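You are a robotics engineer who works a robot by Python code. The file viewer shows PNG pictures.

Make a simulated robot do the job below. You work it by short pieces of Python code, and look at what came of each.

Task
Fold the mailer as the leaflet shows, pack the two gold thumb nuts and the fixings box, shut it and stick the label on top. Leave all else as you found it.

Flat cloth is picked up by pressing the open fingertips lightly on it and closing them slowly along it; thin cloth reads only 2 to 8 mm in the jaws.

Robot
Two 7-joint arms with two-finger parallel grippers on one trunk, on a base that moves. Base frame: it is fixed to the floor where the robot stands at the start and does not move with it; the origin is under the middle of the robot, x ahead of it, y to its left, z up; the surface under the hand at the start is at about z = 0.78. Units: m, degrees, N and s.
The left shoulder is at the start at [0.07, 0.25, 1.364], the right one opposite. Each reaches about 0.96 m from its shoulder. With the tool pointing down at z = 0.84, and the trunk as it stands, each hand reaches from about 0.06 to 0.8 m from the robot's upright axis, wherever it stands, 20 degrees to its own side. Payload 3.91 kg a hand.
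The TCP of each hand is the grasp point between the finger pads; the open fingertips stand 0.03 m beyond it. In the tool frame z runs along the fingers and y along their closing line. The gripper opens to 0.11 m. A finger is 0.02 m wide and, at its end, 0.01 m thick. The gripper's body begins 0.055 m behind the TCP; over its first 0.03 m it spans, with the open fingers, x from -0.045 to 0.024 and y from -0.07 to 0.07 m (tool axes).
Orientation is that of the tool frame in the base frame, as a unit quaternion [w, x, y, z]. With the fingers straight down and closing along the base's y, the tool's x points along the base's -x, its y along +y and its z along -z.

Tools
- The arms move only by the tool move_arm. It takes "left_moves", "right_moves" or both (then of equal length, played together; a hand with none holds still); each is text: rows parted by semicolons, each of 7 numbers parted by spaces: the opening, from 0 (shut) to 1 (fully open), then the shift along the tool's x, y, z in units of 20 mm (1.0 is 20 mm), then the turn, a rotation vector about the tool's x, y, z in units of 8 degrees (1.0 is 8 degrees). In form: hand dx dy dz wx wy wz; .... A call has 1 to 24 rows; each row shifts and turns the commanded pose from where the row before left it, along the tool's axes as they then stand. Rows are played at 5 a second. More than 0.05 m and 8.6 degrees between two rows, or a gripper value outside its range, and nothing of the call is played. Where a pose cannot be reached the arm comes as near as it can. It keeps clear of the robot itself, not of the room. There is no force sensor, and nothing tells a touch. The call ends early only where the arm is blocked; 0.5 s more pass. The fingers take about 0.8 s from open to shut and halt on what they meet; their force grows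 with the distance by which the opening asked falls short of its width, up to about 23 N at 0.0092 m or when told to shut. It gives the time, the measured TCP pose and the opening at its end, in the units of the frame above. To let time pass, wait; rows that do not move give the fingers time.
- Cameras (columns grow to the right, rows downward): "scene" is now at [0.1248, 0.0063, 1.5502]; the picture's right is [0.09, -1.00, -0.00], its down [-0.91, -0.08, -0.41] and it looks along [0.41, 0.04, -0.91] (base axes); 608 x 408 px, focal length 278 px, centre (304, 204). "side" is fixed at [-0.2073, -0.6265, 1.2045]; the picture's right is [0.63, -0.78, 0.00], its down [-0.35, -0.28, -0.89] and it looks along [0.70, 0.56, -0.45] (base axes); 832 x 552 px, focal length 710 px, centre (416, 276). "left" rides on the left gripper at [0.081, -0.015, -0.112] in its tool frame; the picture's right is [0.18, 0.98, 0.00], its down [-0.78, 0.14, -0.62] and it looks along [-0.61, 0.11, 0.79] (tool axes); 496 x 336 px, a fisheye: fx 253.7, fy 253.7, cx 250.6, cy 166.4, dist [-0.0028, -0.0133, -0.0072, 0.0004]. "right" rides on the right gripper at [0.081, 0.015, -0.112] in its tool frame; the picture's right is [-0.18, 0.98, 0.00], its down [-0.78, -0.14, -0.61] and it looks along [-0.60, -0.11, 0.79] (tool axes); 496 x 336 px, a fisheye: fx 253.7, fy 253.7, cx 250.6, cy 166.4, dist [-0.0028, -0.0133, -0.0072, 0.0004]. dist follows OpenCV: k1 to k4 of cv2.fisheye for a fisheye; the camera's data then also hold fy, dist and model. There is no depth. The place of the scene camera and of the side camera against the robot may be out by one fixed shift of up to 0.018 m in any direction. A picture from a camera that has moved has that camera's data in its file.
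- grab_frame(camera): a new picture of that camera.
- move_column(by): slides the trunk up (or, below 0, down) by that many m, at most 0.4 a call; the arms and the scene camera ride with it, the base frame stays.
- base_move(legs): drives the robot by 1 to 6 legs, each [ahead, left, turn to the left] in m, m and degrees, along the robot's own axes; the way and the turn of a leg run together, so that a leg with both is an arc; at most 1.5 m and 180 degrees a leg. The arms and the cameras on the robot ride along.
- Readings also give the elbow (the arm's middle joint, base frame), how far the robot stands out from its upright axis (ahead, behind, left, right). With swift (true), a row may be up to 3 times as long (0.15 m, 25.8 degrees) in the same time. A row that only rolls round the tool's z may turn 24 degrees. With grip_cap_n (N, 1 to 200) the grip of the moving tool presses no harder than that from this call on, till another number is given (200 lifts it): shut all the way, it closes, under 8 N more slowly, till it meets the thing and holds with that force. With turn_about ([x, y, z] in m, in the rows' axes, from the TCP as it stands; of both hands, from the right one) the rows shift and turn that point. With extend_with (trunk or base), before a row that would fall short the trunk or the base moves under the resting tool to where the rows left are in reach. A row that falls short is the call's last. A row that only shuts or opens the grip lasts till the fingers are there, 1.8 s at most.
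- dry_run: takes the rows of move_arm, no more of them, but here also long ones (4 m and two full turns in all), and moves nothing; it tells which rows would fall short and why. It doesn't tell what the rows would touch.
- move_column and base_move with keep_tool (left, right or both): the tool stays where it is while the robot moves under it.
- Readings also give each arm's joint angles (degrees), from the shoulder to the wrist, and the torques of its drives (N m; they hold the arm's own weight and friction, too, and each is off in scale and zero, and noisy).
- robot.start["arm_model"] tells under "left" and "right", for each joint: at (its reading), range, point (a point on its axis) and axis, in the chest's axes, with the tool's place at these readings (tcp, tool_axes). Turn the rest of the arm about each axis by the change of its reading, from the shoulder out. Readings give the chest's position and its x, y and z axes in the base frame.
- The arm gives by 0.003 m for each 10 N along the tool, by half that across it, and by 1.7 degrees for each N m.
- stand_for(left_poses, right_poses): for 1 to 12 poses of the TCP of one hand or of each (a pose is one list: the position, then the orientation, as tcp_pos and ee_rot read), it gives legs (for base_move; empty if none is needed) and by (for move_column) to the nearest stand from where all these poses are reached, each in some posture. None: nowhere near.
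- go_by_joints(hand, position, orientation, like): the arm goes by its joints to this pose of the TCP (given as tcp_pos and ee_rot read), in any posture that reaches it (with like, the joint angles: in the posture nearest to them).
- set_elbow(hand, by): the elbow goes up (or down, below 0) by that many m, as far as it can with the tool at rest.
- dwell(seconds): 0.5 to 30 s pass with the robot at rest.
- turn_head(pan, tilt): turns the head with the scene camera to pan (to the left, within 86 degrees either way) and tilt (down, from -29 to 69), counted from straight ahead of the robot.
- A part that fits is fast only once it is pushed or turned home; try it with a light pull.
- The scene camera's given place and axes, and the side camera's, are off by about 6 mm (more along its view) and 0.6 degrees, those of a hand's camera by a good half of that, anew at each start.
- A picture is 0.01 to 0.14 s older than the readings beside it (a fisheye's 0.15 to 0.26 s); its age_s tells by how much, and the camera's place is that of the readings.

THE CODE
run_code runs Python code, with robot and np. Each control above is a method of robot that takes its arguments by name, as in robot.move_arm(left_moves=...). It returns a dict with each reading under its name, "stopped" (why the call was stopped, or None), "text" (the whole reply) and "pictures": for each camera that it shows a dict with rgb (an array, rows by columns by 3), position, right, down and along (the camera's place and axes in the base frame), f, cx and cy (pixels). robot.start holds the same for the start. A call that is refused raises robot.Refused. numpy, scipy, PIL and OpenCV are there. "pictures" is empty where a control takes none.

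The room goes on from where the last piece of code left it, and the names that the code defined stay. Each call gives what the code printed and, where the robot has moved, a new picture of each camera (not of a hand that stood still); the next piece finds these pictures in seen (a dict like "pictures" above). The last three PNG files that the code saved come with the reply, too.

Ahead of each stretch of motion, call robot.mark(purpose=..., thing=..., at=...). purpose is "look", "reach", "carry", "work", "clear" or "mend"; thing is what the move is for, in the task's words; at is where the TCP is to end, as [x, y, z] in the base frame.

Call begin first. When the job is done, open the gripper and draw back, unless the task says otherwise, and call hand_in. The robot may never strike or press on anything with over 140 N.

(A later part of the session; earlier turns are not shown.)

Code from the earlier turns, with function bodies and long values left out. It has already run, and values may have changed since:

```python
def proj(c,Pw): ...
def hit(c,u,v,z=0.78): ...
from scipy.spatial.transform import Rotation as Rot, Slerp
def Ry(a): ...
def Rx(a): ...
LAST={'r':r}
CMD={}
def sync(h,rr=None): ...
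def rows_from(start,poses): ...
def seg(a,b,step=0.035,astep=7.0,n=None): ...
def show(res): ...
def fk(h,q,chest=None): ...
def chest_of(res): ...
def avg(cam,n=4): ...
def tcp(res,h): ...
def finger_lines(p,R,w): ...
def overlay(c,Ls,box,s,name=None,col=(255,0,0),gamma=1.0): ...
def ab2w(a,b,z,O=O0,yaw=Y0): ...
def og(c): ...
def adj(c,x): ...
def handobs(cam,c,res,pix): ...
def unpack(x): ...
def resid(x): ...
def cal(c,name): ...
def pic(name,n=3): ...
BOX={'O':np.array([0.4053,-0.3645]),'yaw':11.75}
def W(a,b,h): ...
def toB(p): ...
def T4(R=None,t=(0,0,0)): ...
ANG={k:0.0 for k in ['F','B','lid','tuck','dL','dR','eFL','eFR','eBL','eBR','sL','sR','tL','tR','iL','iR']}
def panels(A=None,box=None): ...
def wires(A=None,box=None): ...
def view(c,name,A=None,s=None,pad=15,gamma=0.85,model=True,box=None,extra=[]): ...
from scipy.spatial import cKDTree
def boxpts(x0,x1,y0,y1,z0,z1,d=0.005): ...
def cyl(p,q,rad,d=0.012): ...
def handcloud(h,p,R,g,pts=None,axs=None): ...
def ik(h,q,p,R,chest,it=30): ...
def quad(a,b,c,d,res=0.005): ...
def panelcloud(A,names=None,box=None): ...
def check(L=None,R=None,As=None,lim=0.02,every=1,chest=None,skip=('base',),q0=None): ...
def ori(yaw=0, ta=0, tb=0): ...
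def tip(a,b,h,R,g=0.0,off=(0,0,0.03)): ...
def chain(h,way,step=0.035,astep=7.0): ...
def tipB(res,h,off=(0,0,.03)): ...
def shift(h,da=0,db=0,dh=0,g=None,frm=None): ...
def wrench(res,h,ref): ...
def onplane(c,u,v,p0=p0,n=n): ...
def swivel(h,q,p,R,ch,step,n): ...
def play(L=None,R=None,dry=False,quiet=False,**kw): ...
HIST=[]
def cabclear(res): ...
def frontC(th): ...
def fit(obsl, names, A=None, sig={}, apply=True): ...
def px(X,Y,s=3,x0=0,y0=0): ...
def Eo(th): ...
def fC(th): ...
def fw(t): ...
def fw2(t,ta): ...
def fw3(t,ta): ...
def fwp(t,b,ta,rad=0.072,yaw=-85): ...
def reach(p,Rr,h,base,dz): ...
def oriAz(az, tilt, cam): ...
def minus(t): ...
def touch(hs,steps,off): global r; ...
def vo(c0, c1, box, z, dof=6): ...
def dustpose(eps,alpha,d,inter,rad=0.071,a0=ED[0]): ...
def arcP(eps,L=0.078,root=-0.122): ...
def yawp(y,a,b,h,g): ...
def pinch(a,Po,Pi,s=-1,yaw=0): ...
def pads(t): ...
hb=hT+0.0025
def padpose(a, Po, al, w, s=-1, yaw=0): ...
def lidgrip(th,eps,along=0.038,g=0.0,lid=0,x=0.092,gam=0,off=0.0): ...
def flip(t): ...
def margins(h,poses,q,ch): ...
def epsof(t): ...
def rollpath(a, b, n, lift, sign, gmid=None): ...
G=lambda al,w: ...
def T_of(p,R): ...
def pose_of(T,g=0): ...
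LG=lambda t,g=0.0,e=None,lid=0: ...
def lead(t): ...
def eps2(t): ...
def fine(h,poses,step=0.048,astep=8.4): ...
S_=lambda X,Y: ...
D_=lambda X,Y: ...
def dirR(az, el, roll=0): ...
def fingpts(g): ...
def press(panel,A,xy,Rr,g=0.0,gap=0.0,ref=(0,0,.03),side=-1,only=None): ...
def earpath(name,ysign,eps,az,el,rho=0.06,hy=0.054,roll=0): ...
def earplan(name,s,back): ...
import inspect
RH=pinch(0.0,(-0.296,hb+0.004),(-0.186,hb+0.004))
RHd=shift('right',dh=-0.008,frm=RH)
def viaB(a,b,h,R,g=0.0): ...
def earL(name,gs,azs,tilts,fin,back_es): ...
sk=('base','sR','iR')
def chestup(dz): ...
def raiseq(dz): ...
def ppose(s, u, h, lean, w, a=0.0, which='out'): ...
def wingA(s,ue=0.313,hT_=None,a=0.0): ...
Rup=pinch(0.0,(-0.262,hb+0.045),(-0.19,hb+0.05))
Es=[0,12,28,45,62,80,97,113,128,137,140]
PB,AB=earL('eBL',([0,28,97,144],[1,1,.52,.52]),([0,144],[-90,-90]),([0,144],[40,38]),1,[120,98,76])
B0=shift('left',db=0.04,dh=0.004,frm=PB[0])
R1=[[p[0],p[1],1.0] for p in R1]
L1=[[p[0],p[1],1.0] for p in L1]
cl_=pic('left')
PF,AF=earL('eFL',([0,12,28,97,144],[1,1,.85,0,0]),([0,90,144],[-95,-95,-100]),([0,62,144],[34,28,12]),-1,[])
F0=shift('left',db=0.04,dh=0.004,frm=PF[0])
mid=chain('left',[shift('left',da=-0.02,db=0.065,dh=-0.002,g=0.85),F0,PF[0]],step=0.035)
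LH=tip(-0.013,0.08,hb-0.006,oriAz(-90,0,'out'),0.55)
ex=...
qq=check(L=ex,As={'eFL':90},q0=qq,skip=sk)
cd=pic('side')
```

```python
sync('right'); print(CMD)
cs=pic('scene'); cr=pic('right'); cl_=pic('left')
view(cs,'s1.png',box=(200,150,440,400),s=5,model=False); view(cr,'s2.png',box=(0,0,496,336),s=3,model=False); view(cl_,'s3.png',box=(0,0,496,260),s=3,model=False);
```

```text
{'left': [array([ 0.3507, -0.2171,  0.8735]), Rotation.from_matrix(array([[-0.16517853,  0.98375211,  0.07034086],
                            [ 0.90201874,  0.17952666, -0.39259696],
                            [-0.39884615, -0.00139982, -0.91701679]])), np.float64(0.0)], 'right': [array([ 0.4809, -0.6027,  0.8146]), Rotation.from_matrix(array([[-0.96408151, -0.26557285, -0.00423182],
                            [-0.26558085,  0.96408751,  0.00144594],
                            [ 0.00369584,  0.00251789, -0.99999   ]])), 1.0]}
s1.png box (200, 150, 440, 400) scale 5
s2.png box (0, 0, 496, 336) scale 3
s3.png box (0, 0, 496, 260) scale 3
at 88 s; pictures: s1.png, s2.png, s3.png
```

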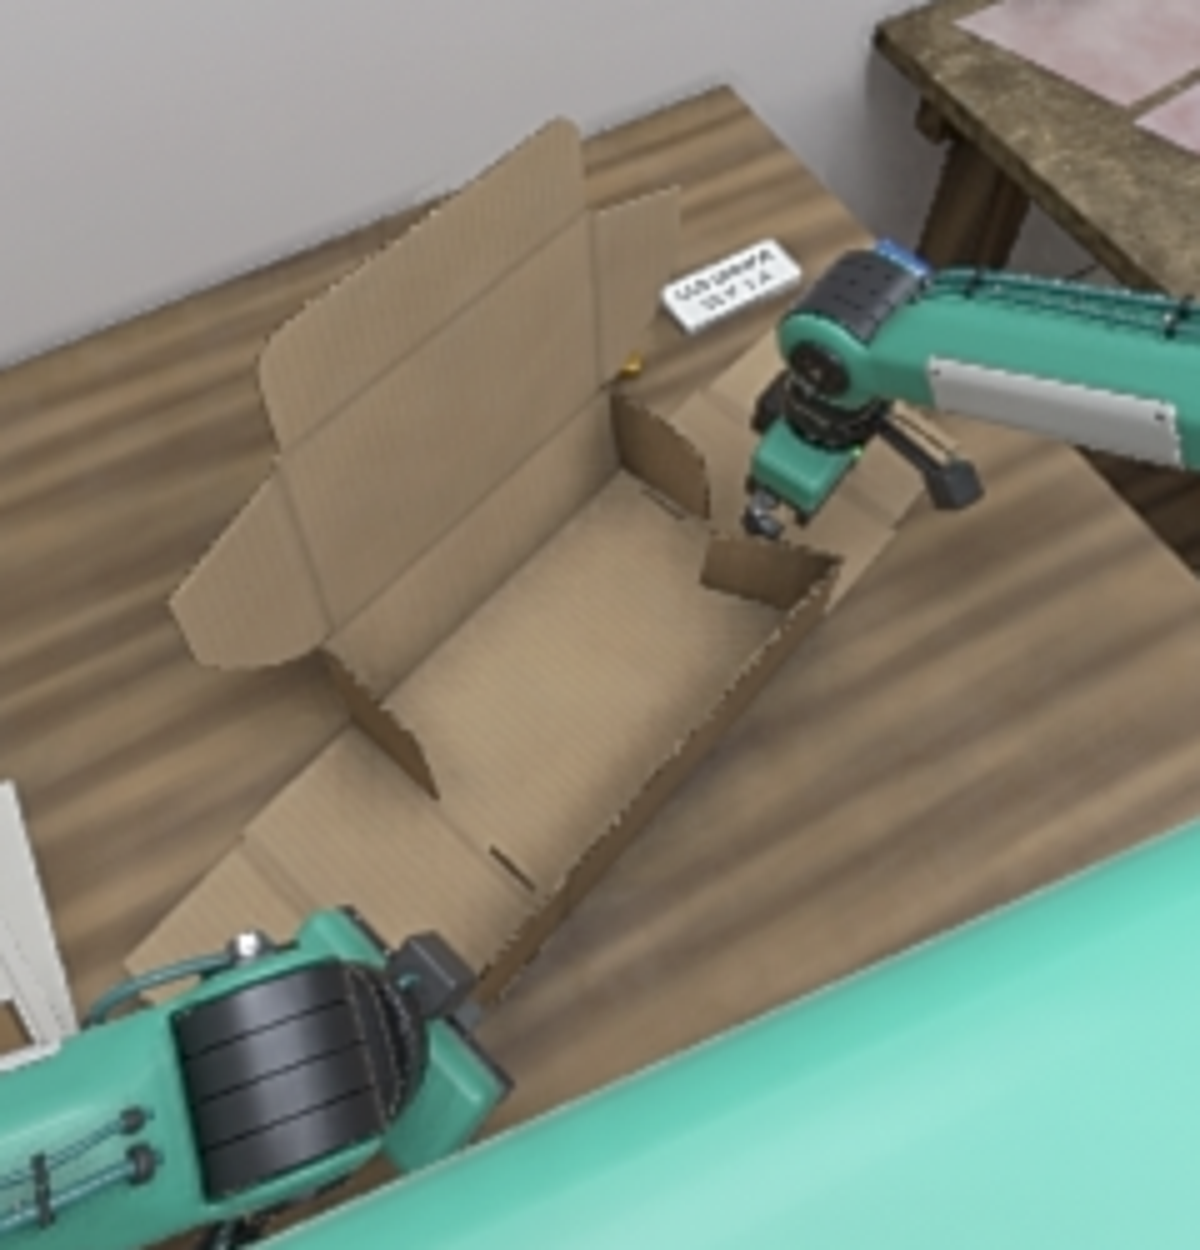

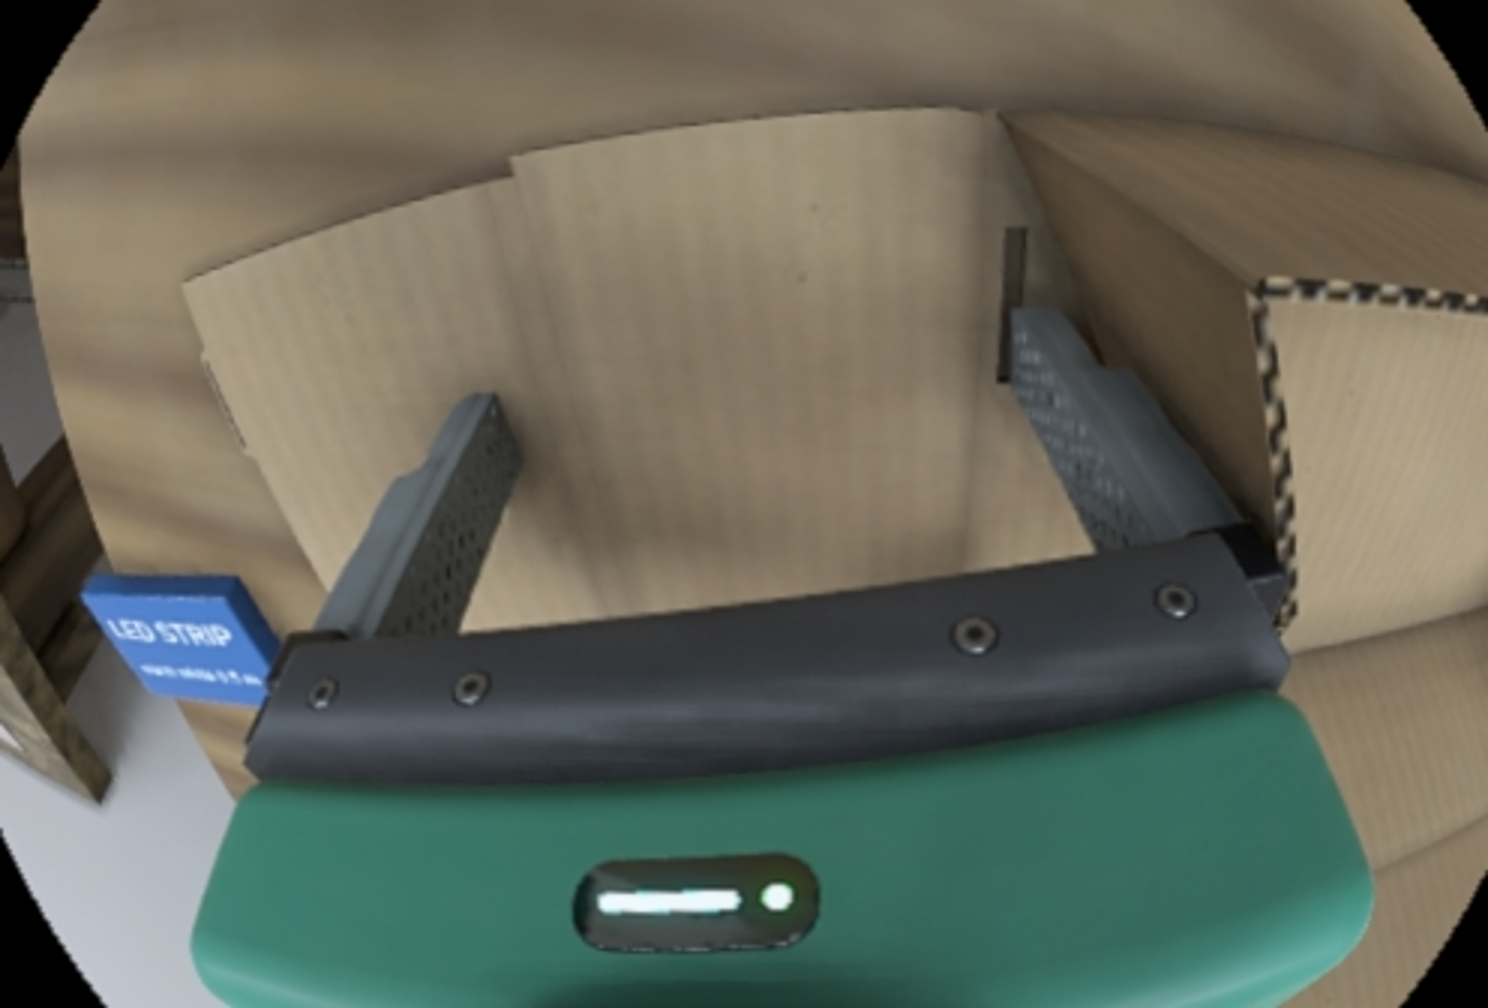

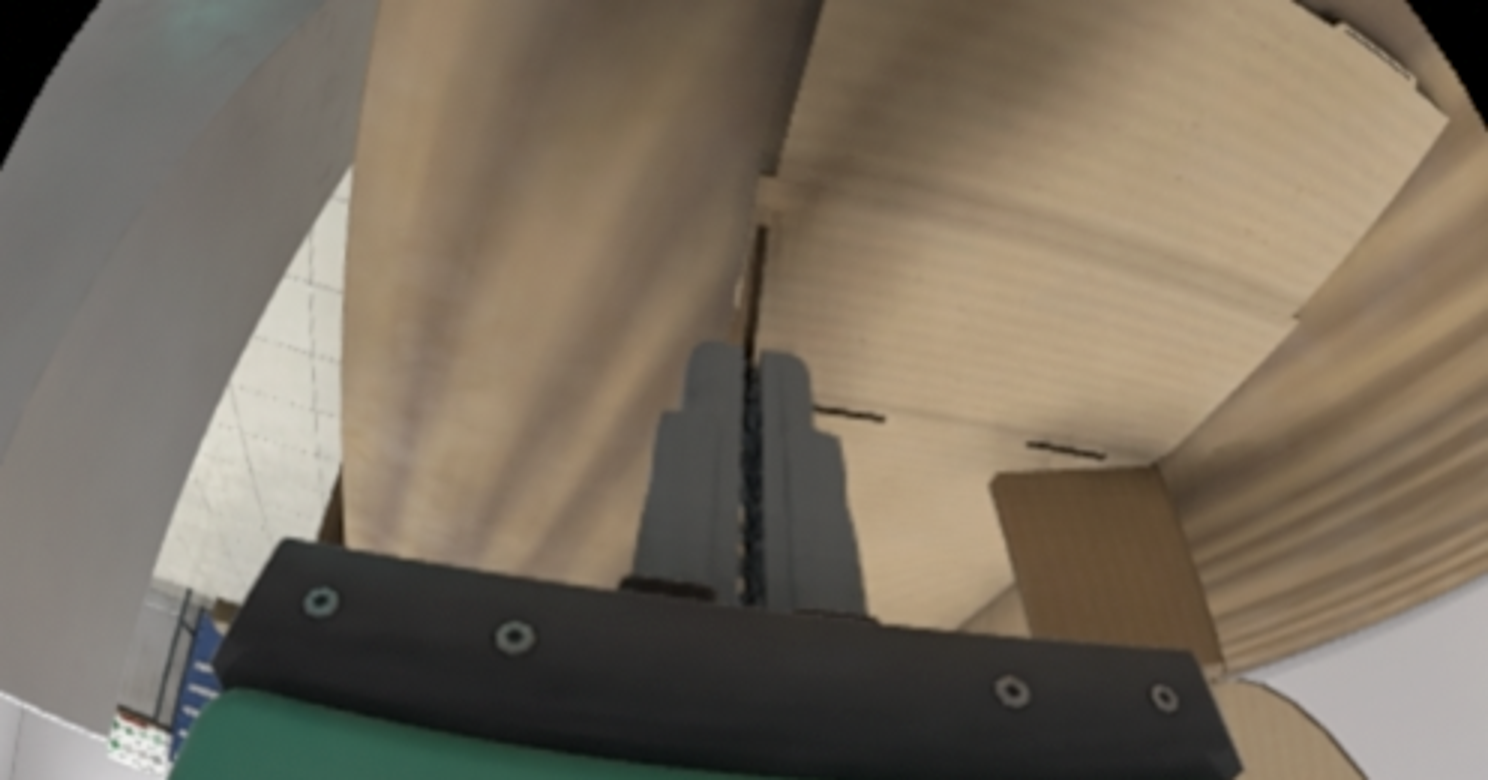

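```python
print([(h['time'],list(h['pictures'].keys())) for h in HIST[-6:]])
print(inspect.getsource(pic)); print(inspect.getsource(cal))
old=[h for h in HIST if abs(h['time']-77.4)<0.05][0]['pictures']
cro=cal(old['right'],'right') if 'right' in old else None
view(cro,'s1.png',box=(50,120,190,240),s=8,model=False)
view(cr,'s2.png',box=(0,160,140,280),s=8,model=False);
```

```text
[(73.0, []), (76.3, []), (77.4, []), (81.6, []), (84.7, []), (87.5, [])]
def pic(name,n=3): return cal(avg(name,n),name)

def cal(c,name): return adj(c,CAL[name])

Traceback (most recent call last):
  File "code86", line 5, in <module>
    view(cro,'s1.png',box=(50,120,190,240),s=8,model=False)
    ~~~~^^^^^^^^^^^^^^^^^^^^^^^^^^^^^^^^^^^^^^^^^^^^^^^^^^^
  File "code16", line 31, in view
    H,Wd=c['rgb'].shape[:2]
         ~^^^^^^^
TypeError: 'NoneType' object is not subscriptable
at 88 s; pictures: none, as the robot has not moved
```

```python
def camat(c,p0,R0,p1,R1):
    D=R1*R0.inv(); o=dict(c); o['position']=p1+D.apply(np.array(c['position'])-p0)
    for k in ('right','down','along'): o[k]=D.apply(c[k])
    return o
p0,R0=tcp(LAST['r'],'right')
cro=camat(cr,p0,R0,np.array([0.4756,-0.5904,0.8587]),Rup[1])
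bot=[hit(cro,*px(*q),z=0.780) for q in [(226,503),(415,430)]]
print('old bottom',np.round(bot,4), np.linalg.norm(bot[0]-bot[1]))
for z in (0.79,0.795,0.80,0.805):
    t=[hit(cro,*px(*q),z=z) for q in [(228,522),(412,450),(308,625)]]
    print(z,np.round(t,4)[:,:2].tolist(),np.linalg.norm(t[0]-t[1]).round(4),np.linalg.norm(t[0]-t[2]).round(4))
view(cr,'s2.png',box=(0,160,140,280),s=8,model=False)
c0=robot.start['pictures']['scene']; print(proj(c0,[0.56,-0.725,0.79]))
u,v=proj(c0,[0.56,-0.725,0.79]).astype(int)
view(c0,'s1.png',box=(u-60,v-50,min(608,u+60),v+50),s=9,model=False);
```

```text
old bottom [[ 0.5544 -0.7674  0.78  ]
 [ 0.5224 -0.6852  0.78  ]] 0.08819091697390896
0.79 [[0.5545, -0.7612], [0.5228, -0.6832], [0.6032, -0.7428]] 0.0842 0.052
0.795 [[0.5502, -0.7568], [0.5194, -0.681], [0.5975, -0.739]] 0.0818 0.0506
0.8 [[0.5459, -0.7525], [0.516, -0.6789], [0.5918, -0.7352]] 0.0795 0.0491
0.805 [[0.5416, -0.7482], [0.5125, -0.6768], [0.5862, -0.7314]] 0.0771 0.0477
s2.png box (0, 160, 140, 280) scale 8
[556.8357641  196.09994677]
s1.png box (np.int64(496), np.int64(146), 608, np.int64(246)) scale 9
at 88 s; pictures: s2.png, s1.png
```

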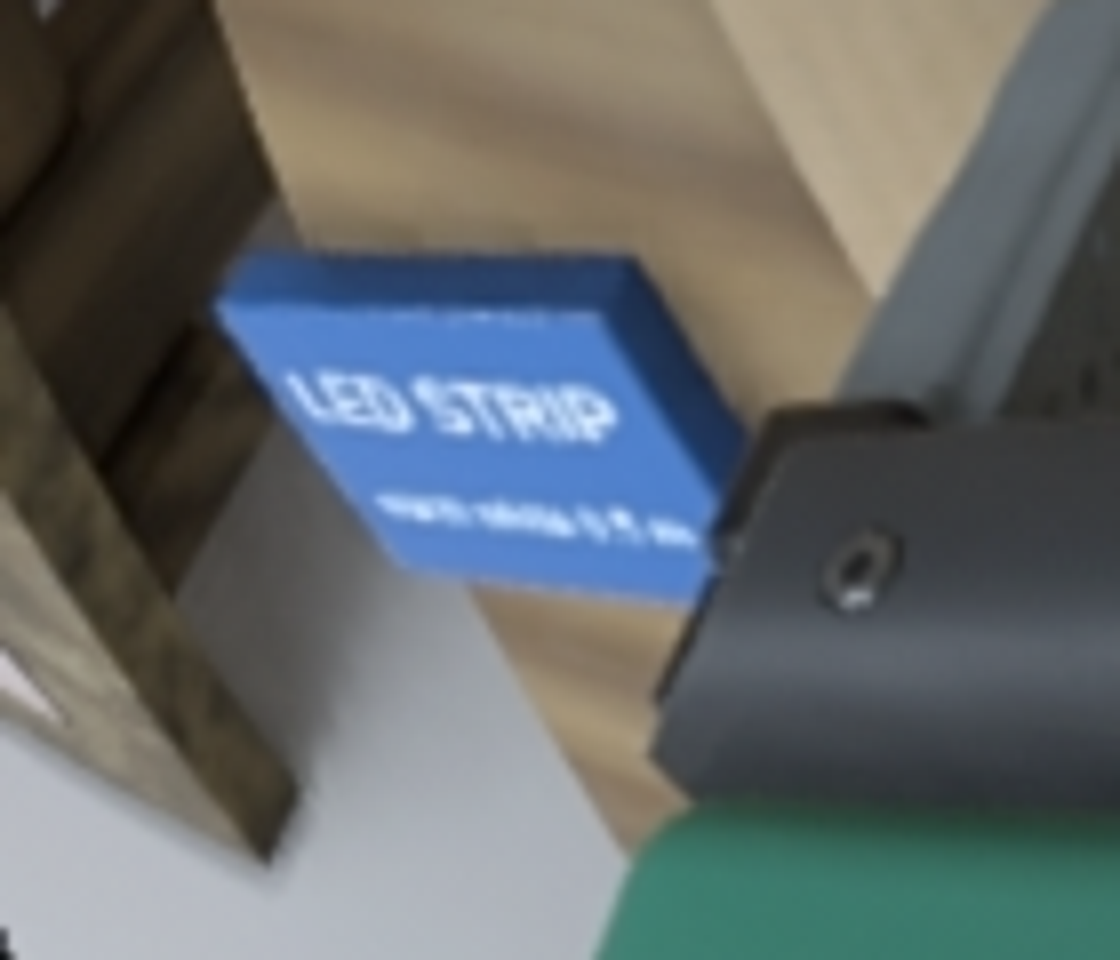

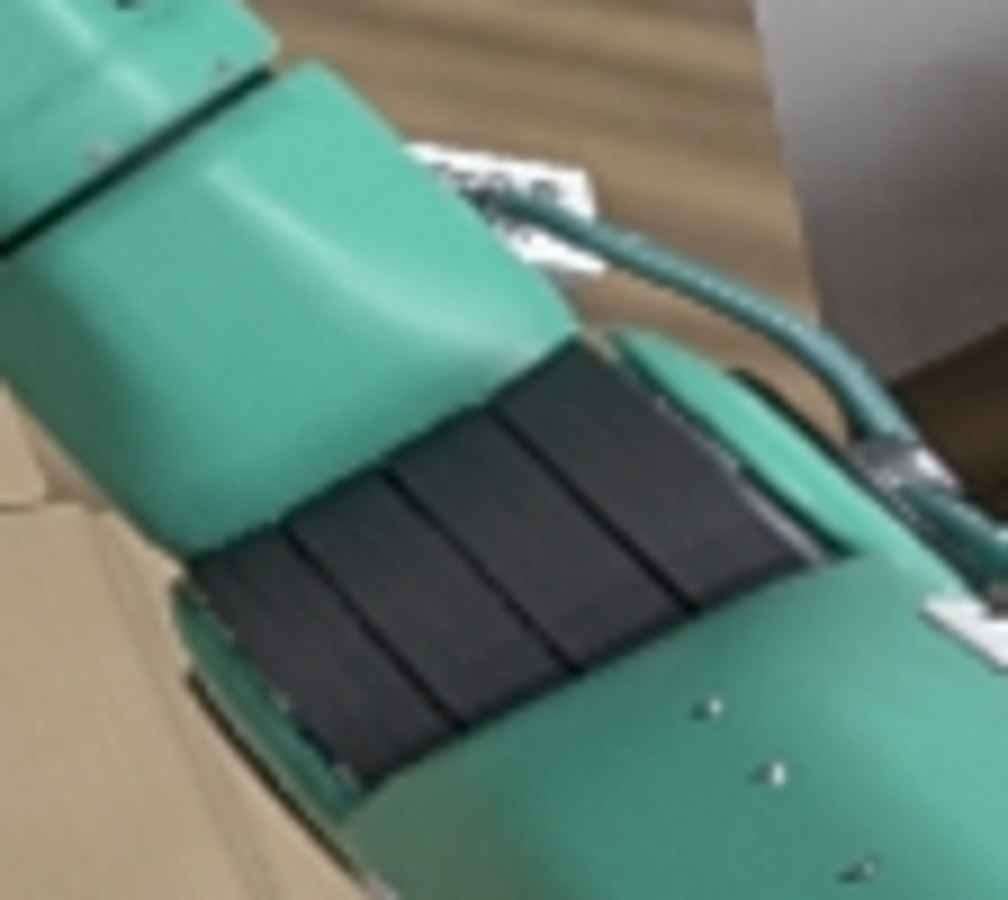

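```python
P8=lambda X,Y: px(X,Y,8,0,160)
botn=[hit(cr,*P8(*q),z=0.780) for q in [(247,253),(637,258)]]
print('new bottom',np.round(botn,4),np.linalg.norm(botn[0]-botn[1]))
for z in (0.79,0.793,0.796):
    t=[hit(cr,*P8(*q),z=z) for q in [(214,305),(600,315),(402,568)]]
    print(z,np.round(t,4)[:,:2].tolist(),np.linalg.norm(t[0]-t[1]).round(4),np.linalg.norm(t[0]-t[2]).round(4))
print('table edge',[hit(cr,*P8(*q),z=0.780).round(3) for q in [(212,0),(300,240),(470,590),(630,860)]])
# blank
P3=lambda X,Y: px(X,Y,3,0,0); P5=lambda X,Y: px(X,Y,5,200,150); P2=lambda X,Y: px(X,Y,2,298,2)
obs=[(cr,'iR',(0.085,-0.0805),P3(183,285)),(cr,'sR',(0.0885,-0.0875),P3(510,157)),
     (cl_,'iL',(0.085,-0.0805),P3(1448,120)),(cl_,'sL',(0.0885,-0.0875),P3(1300,317)),(cl_,'sL',(0.0885,0.0875),P3(760,178)),
     (cd,'iL',(0.085,0.0805),P2(180,630)),(cd,'base',(-0.0865,-0.1325),P2(1003,870)),(cs,'iL',(0.085,-0.0805),P5(125,965)),(cs,'sL',(0.0885,-0.0875),P5(243,838))]
BOX0={'O':BOX['O'].copy(),'yaw':BOX['yaw']}
BOX['O']=BOX['O']+[0.05,-0.045]; BOX['yaw']-=5
fit(obs,['x','y','yaw','sL','iL'])
view(cd,'s1.png'); view(cr,'s2.png',box=(0,0,496,260),s=3); view(cs,'s3.png',box=(200,150,440,400),s=4);
```

```text
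new bottom [[ 0.5761 -0.846   0.78  ]
 [ 0.5631 -0.7614  0.78  ]] 0.08561423760947234
0.79 [[0.577, -0.8466], [0.5629, -0.7615], [0.6325, -0.8383]] 0.0863 0.0561
0.793 [[0.5731, -0.8414], [0.5593, -0.7582], [0.6274, -0.8332]] 0.0843 0.0549
0.796 [[0.5692, -0.8361], [0.5558, -0.7548], [0.6223, -0.8281]] 0.0824 0.0536
table edge [array([ 0.529, -0.824,  0.78 ]), array([ 0.571, -0.83 ,  0.78 ]), array([ 0.65 , -0.839,  0.78 ]), array([ 0.742, -0.85 ,  0.78 ])]
{'x': np.float64(15.4), 'y': np.float64(-3.1), 'yaw': np.float64(0.6), 'sL': np.float64(1.4), 'iL': np.float64(0.8)} res [ 1.1 -0.4  3.9  0.3 -1.8  0.6 -2.6  0.8  0.1 -0.3 -0.1 -0.2  2.6  0.4
 -0.7  0.6 -0.4 -0.1]
{'O': array([ 0.47866004, -0.41852295]), 'yaw': np.float64(11.406816710002287)} {'F': 82, 'B': 85, 'lid': 4, 'tuck': -3, 'dR': 3, 'eFR': 90, 'eBL': 90, 'eBR': 91, 'sL': 1, 'iL': 1}
s1.png box (372, 0, 832, 514) scale 2
s2.png box (0, 0, 496, 260) scale 3
s3.png box (200, 150, 440, 400) scale 4
at 88 s; pictures: s1.png, s2.png, s3.png
```

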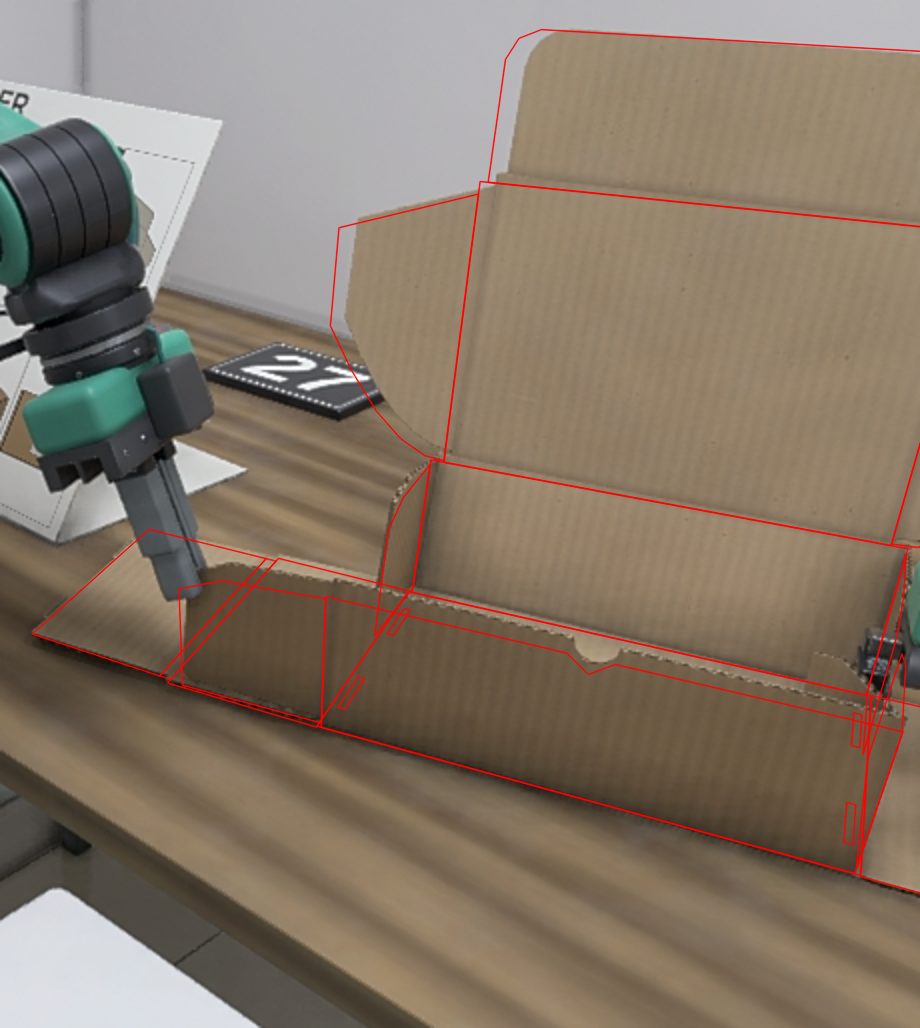

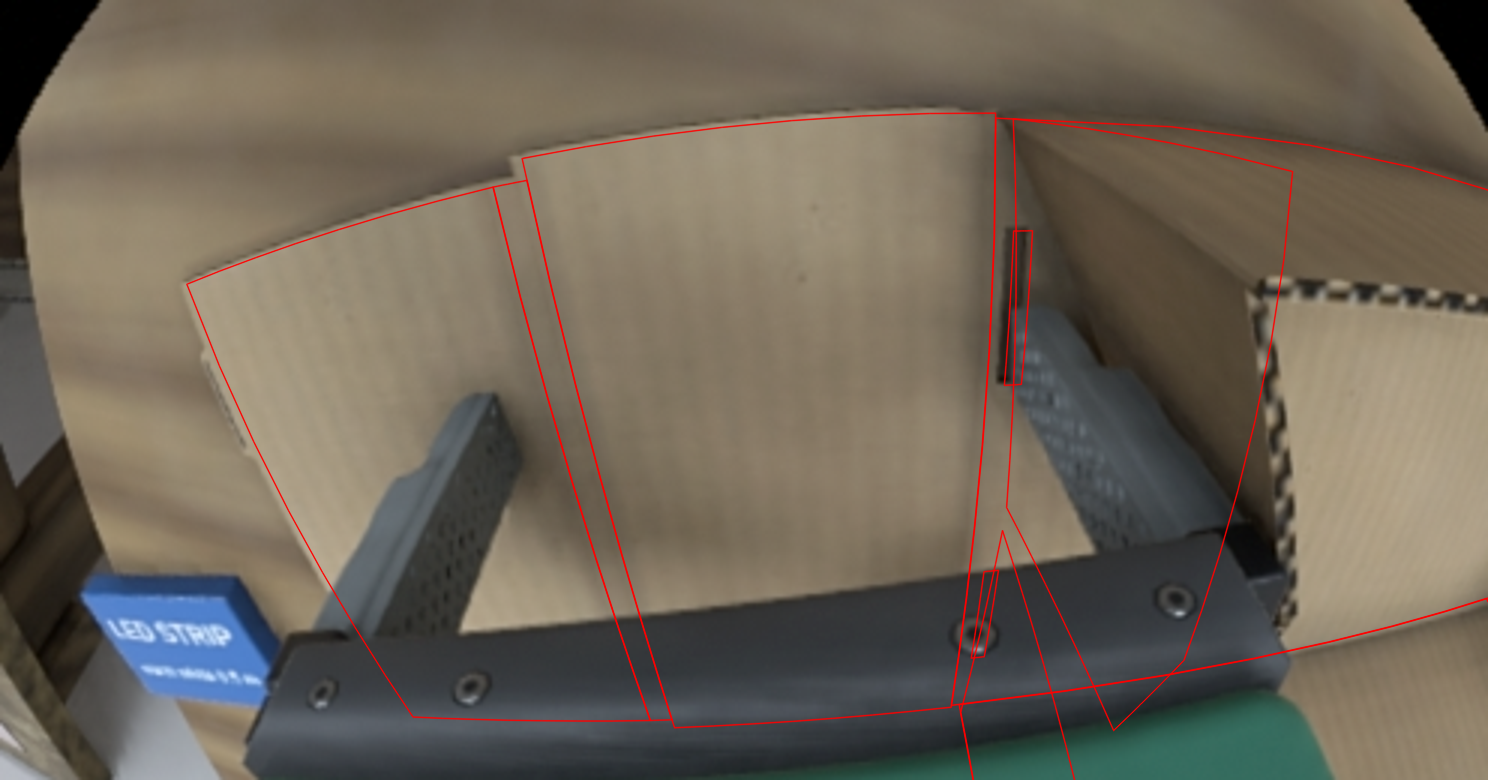

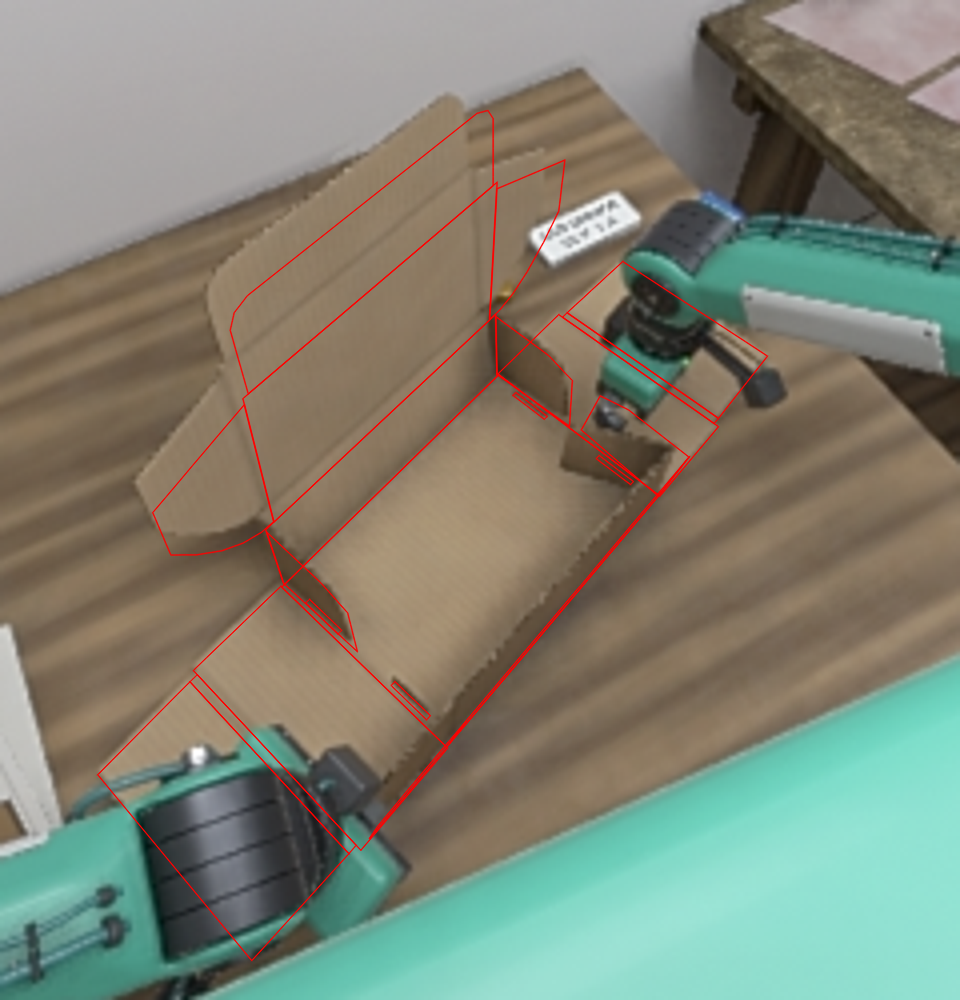

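```python
LED0={'c':np.array([0.564,-0.716]),'yaw':111.3}; LED1={'c':np.array([0.597,-0.7995]),'yaw':98.7}
P2=lambda X,Y: px(X,Y,2,372,0); P4=lambda X,Y: px(X,Y,4,200,150)
obs=[(cr,'F',(0.0875,0.13),P3(1262,283)),(cd,'F',(0.0875,-0.13),P2(336,581)),(cd,'eFL',(0.082,0.003*1),P2(186,682)),(cl_,'eFL',(0.082,0.003),P3(764,228)),
     (cd,'lid',(0.169,0.122),P2(497,174)),(cd,'B',(0.089,0.13),P2(437,453)),(cs,'lid',(0.169,0.122),P4(221,367)),(cs,'lid',(0.169,-0.122),P4(470,163)),(cs,'eFR',(0.082,-0.003),P4(559,466))]
fit(obs,['F','eFL','B','lid','eFR'])
pn=panels(); M=pn['MeFL']; p,R,g=CMD['left']
loc=np.linalg.inv(M)@np.r_[p+R.apply([0,0,.03]),1]; print('tip in ear',loc.round(4), 'tipB',toB(p+R.apply([0,0,.03])).round(4))
print((Rot.from_matrix(M[:3,:3]).inv()*R).as_matrix().round(2)); print('right pads',pads(CMD['right']))
view(cd,'s1.png',box=(400,240,600,380),s=6);
```

```text
{'F': np.float64(6.6), 'eFL': np.float64(1.4), 'B': np.float64(-9.2), 'lid': np.float64(3.7), 'eFR': np.float64(24.7)} res [ 9.5  0.4 -2.   2.6 -1.1  0.3  0.6 -6.9 -2.6  1.5 -0.4  1.  -2.5  1.4
 -1.3  0.3  0.4  0.1]
{'O': array([ 0.47866004, -0.41852295]), 'yaw': np.float64(11.406816710002287)} {'F': 88, 'B': 76, 'lid': 7, 'tuck': -3, 'dR': 3, 'eFL': 1, 'eFR': 115, 'eBL': 90, 'eBR': 91, 'sL': 1, 'iL': 1}
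tip in ear [8.08e-02 6.23e-02 5.00e-04 1.00e+00] tipB [-0.0859  0.2108  0.0624]
[[ 0.92  0.01 -0.4 ]
 [-0.4  -0.03 -0.92]
 [-0.02  1.   -0.03]]
right pads [array([-0.0305, -0.2358,  0.0009]), array([-0.0382, -0.126 ,  0.0011])]
s1.png box (400, 240, 600, 380) scale 6
at 88 s; pictures: s1.png
```

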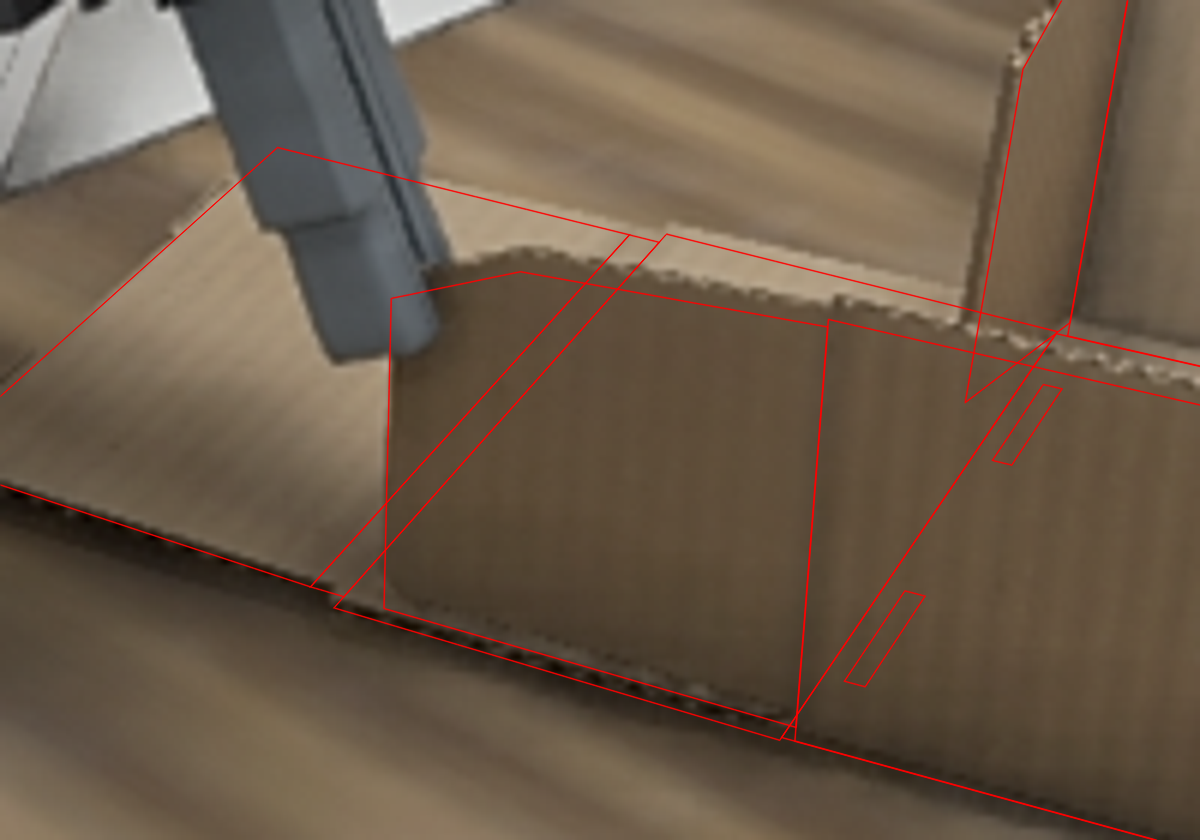

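```python
ANG.update({'F':83,'eFL':0,'eFR':92,'sL':0,'iL':0})
def nearpose(e,g,az,tilt,gap=0.0,xy=(0.064,0.052)):
    return press('eFL',{'eFL':e},xy,oriAz(az,tilt,'out'),g=g,gap=gap,ref=(0,-(g*0.055+0.005),0.03),only=-1)
PF=[nearpose(e,0.45,np.interp(e,[0,80,140],[-90,-82,-90]),np.interp(e,[0,62,140],[24,24,12]),gap=0.004 if e==0 else 0) for e in Es]
AF=[{'eFL':e} for e in Es]
def fardist(P,A,name):
    out=[]
    for p,a in zip(P,A):
        F=fingpts(p[2]); F=F[F[:,1]>0]; out.append(round(1e3*cKDTree(panelcloud(a,[name])[name]).query(p[0]+p[1].apply(F))[0].min()))
    return out
print('far finger to eFL',fardist(PF,AF,'eFL'),'to eBL',fardist(PF,AF,'eBL'))
RH=pinch(0.0,(-0.296,hb+0.003),(-0.186,hb+0.003)); RHd=shift('right',dh=-0.008,frm=RH)
R1=chain('right',[shift('right',dh=0.007,db=-0.012),shift('right',dh=0.005,frm=RH)],step=0.03)+[RHd]
Lo=shift('left',da=0.012,g=0.45)
L1=[CMD['left'],shift('left',da=0.004,g=0.2),Lo,PF[0]]
print([toB(p[0]+p[1].apply([0,-p[2]*0.055,.03])).round(3) for p in L1])
check(L=L1,R=R1,skip=('base',));
robot.mark(purpose='mend',thing='mailer: free the front left corner tab and hold the blank again',at=PF[0][0].tolist())
r=play(L=fine('left',L1),R=fine('right',R1))
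cd=pic('side'); cr=pic('right'); cl_=pic('left')
view(cd,'s1.png'); view(cr,'s2.png',box=(0,0,496,260),s=3); view(cl_,'s3.png',box=(0,0,496,260),s=3);
```

```text
far finger to eFL [38, 39, 33, 31, 32, 36, 41, 46, 51, 54, 55] to eBL [80, 70, 62, 52, 40, 22, 2, 0, 7, 18, 22]
[array([-0.086,  0.211,  0.062]), array([-0.093,  0.211,  0.062]), array([-0.099,  0.211,  0.062]), array([-0.103,  0.194,  0.05 ])]
left q [ 30.  21. -93. 104.  18. -62.  29.] elbow [0.426 0.2   1.096]
right q [ 37.  41. -63.  60.  62. -62. -10.] elbow [ 0.205 -0.645  1.182]
left fing - eFL 1mm@1; right fing - eFR 0mm@0; right fing - sR 1mm@3; right fing - iR 0mm@3; right body - eFR 5mm@0; right body - eBR 17mm@1
t 89.5 chest z 1.4254
left [ 0.3604 -0.2319  0.8596] err mm [-0.4  0.  -1.1] deg [-0.4 -0.1 -0.1] w 0.0494 q [29.8, 20.8, -92.9, 104.5, 17.2, -61.5, 29.1] elb [0.4234, 0.2015, 1.0934] tq [11.49, -0.95, 5.11, 7.41, -0.09, 0.36, 0.0]
right [ 0.5257 -0.6564  0.8133] err mm [-0.6 -1.6  5.5] deg [ 0.  -0.3  0.1] w 0.1095 q [36.5, 42.4, -62.5, 61.8, 61.3, -62.1, -9.4] elb [0.1982, -0.6491, 1.1853] tq [14.95, 8.77, 7.68, 1.36, 0.35, 0.26, -0.14]
s1.png box (372, 0, 832, 514) scale 2
s2.png box (0, 0, 496, 260) scale 3
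s3.png box (0, 0, 496, 260) scale 3
at 90 s; pictures: scene, right, left, side, s1.png, s2.png, s3.png
```

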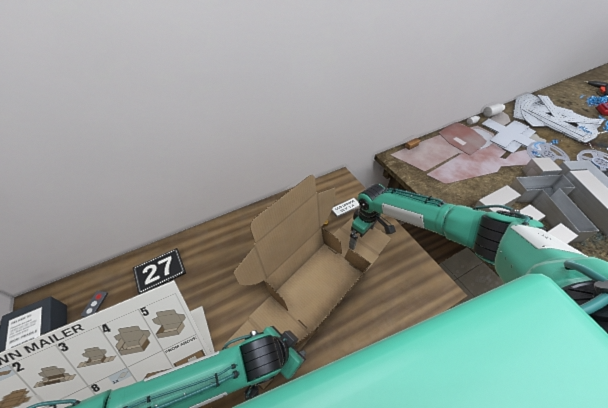

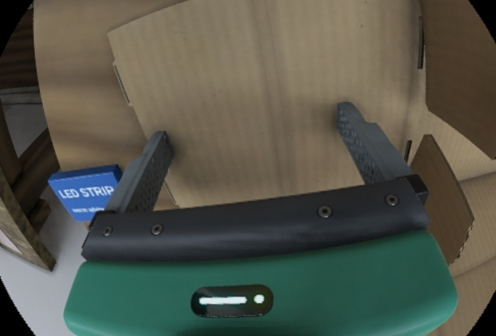

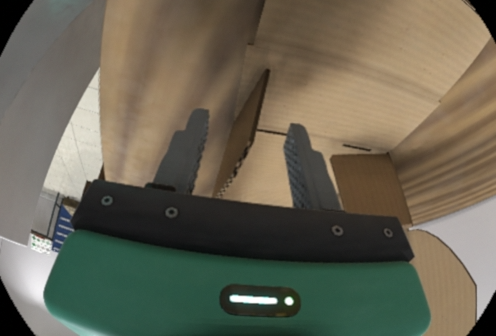

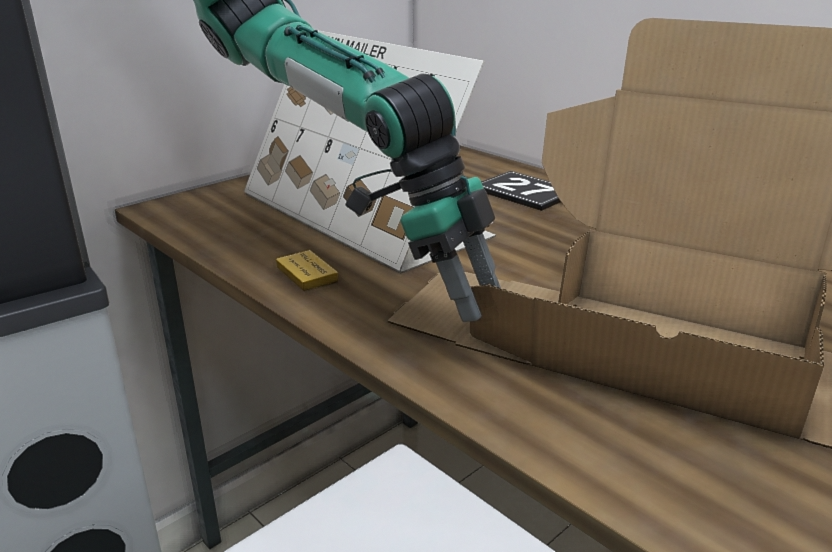

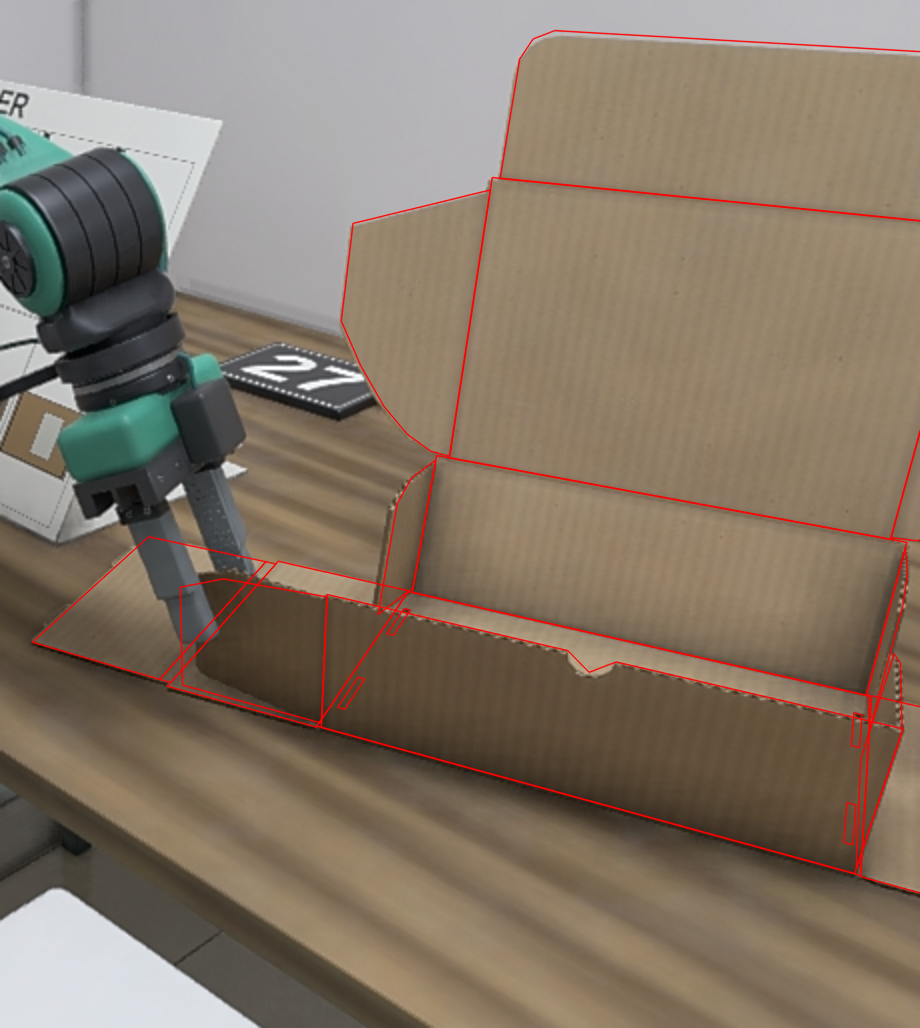

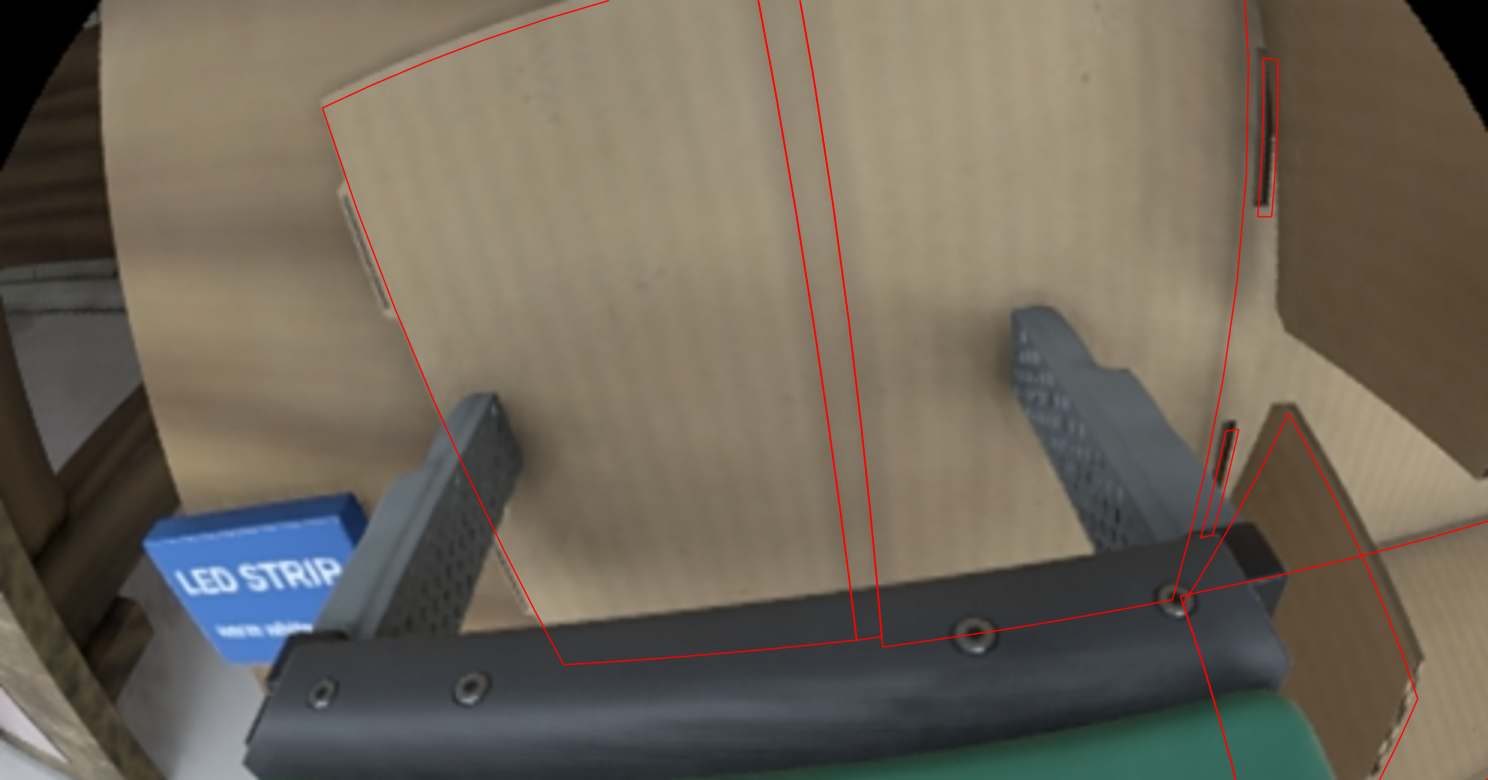

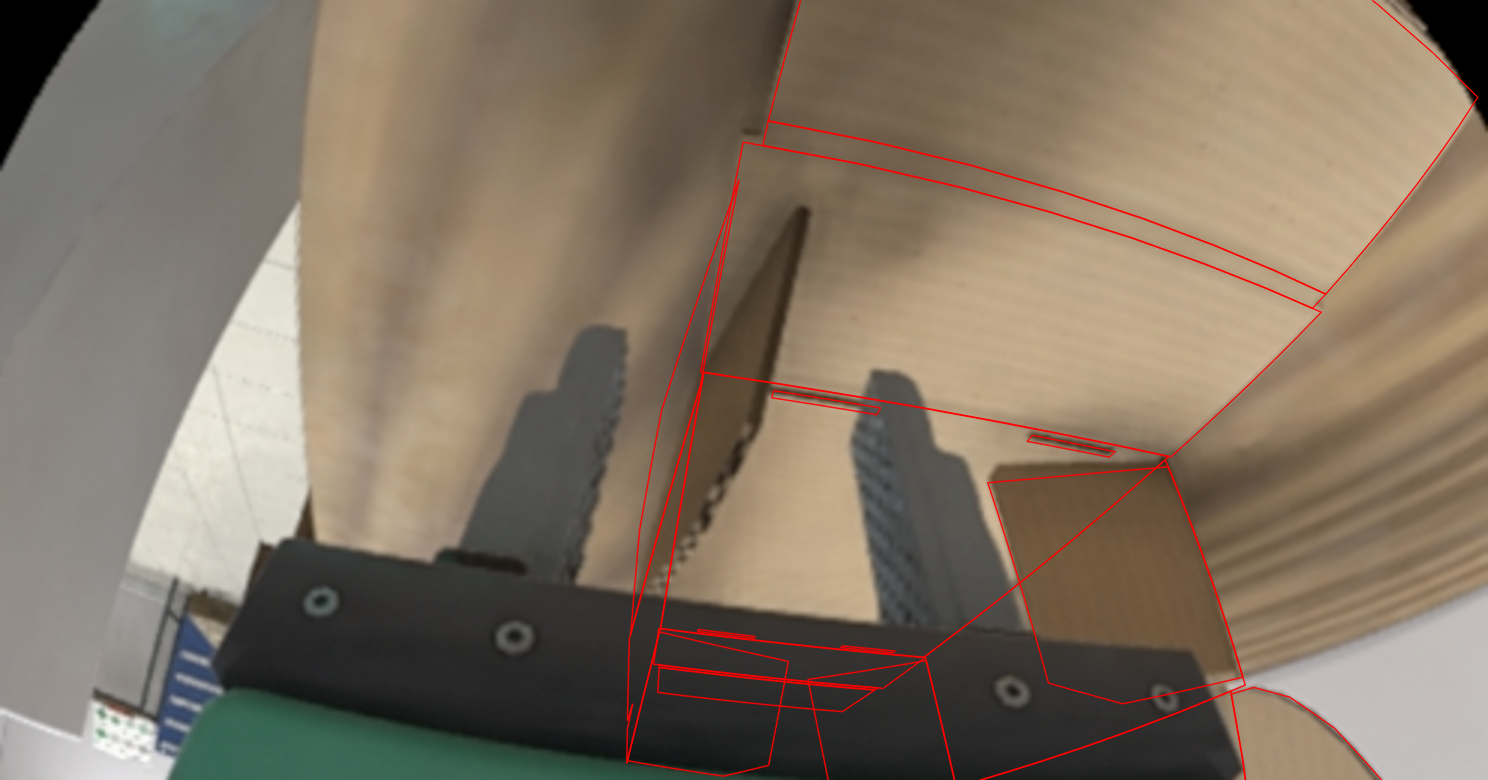

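```python
PF=[nearpose(e,0.45 if e<50 else (0.37 if e<70 else 0.28),np.interp(e,[0,80,140],[-90,-82,-90]),np.interp(e,[0,62,140],[24,24,12])) for e in Es]
print('far finger to eFL',fardist(PF,AF,'eFL'),'to eBL',fardist(PF,AF,'eBL'))
print([toB(p[0]+p[1].apply([0,-p[2]*0.055,.03])).round(3) for p in PF[-3:]])
ex=[tip(-0.005,0.082,0.056,oriAz(-90,7,'out'),0.28),tip(0.014,0.078,0.048,oriAz(-90,2,'out'),0.28)]
qq=check(L=PF,As=AF,skip=sk); qq=check(L=ex,As={'eFL':90},q0=qq,skip=sk)
robot.mark(purpose='work',thing='mailer: fold front left corner tab in',at=PF[10][0].tolist())
r=play(L=fine('left',PF[1:11]+[PF[10]]+ex))
cd=pic('side'); cl_=pic('left'); view(cd,'s1.png',A={'eFL':90}); view(cl_,'s3.png',A={'eFL':90},box=(0,0,496,260),s=3);
```

```text
far finger to eFL [42, 39, 33, 31, 24, 18, 23, 28, 33, 36, 37] to eBL [77, 70, 62, 52, 40, 21, 1, 1, 11, 23, 26]
[array([-0.029,  0.102,  0.059]), array([-0.035,  0.092,  0.058]), array([-0.037,  0.09 ,  0.058])]
left q [ 41.   4. -89.  83.  37. -71.  19.] elbow [0.463 0.073 1.122]
right q [ 37.  41. -63.  59.  61. -62. -10.] elbow [ 0.204 -0.643  1.181]
left fing - eFL 4mm@9; left fing - eBL 1mm@7
left q [ 44.  -2. -88.  70.  45. -76.  13.] elbow [0.469 0.028 1.14 ]
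right q [ 37.  41. -63.  59.  61. -62. -10.] elbow [ 0.204 -0.643  1.181]
clear
t 92.7 chest z 1.4264
left [ 0.4756 -0.3368  0.862 ] err mm [-1.2  1.5  0.4] deg [-0.3  0.2  0.2] w 0.0311 q [43.7, -1.0, -88.4, 72.0, 44.4, -76.4, 13.4] elb [0.4701, 0.0321, 1.1387] tq [17.26, -7.06, 6.12, 5.91, -0.07, 0.05, 0.07]
right [ 0.5258 -0.6564  0.8133] err mm [-0.5 -1.6  5.5] deg [ 0.  -0.3  0.1] w 0.1095 q [36.5, 42.5, -62.5, 61.9, 61.3, -62.1, -9.3] elb [0.2008, -0.6497, 1.1836] tq [14.62, 8.99, 7.98, 1.03, 0.35, 0.3, -0.08]
s1.png box (372, 0, 832, 514) scale 2
s3.png box (0, 0, 496, 260) scale 3
at 93 s; pictures: scene, left, side, s1.png, s3.png
```

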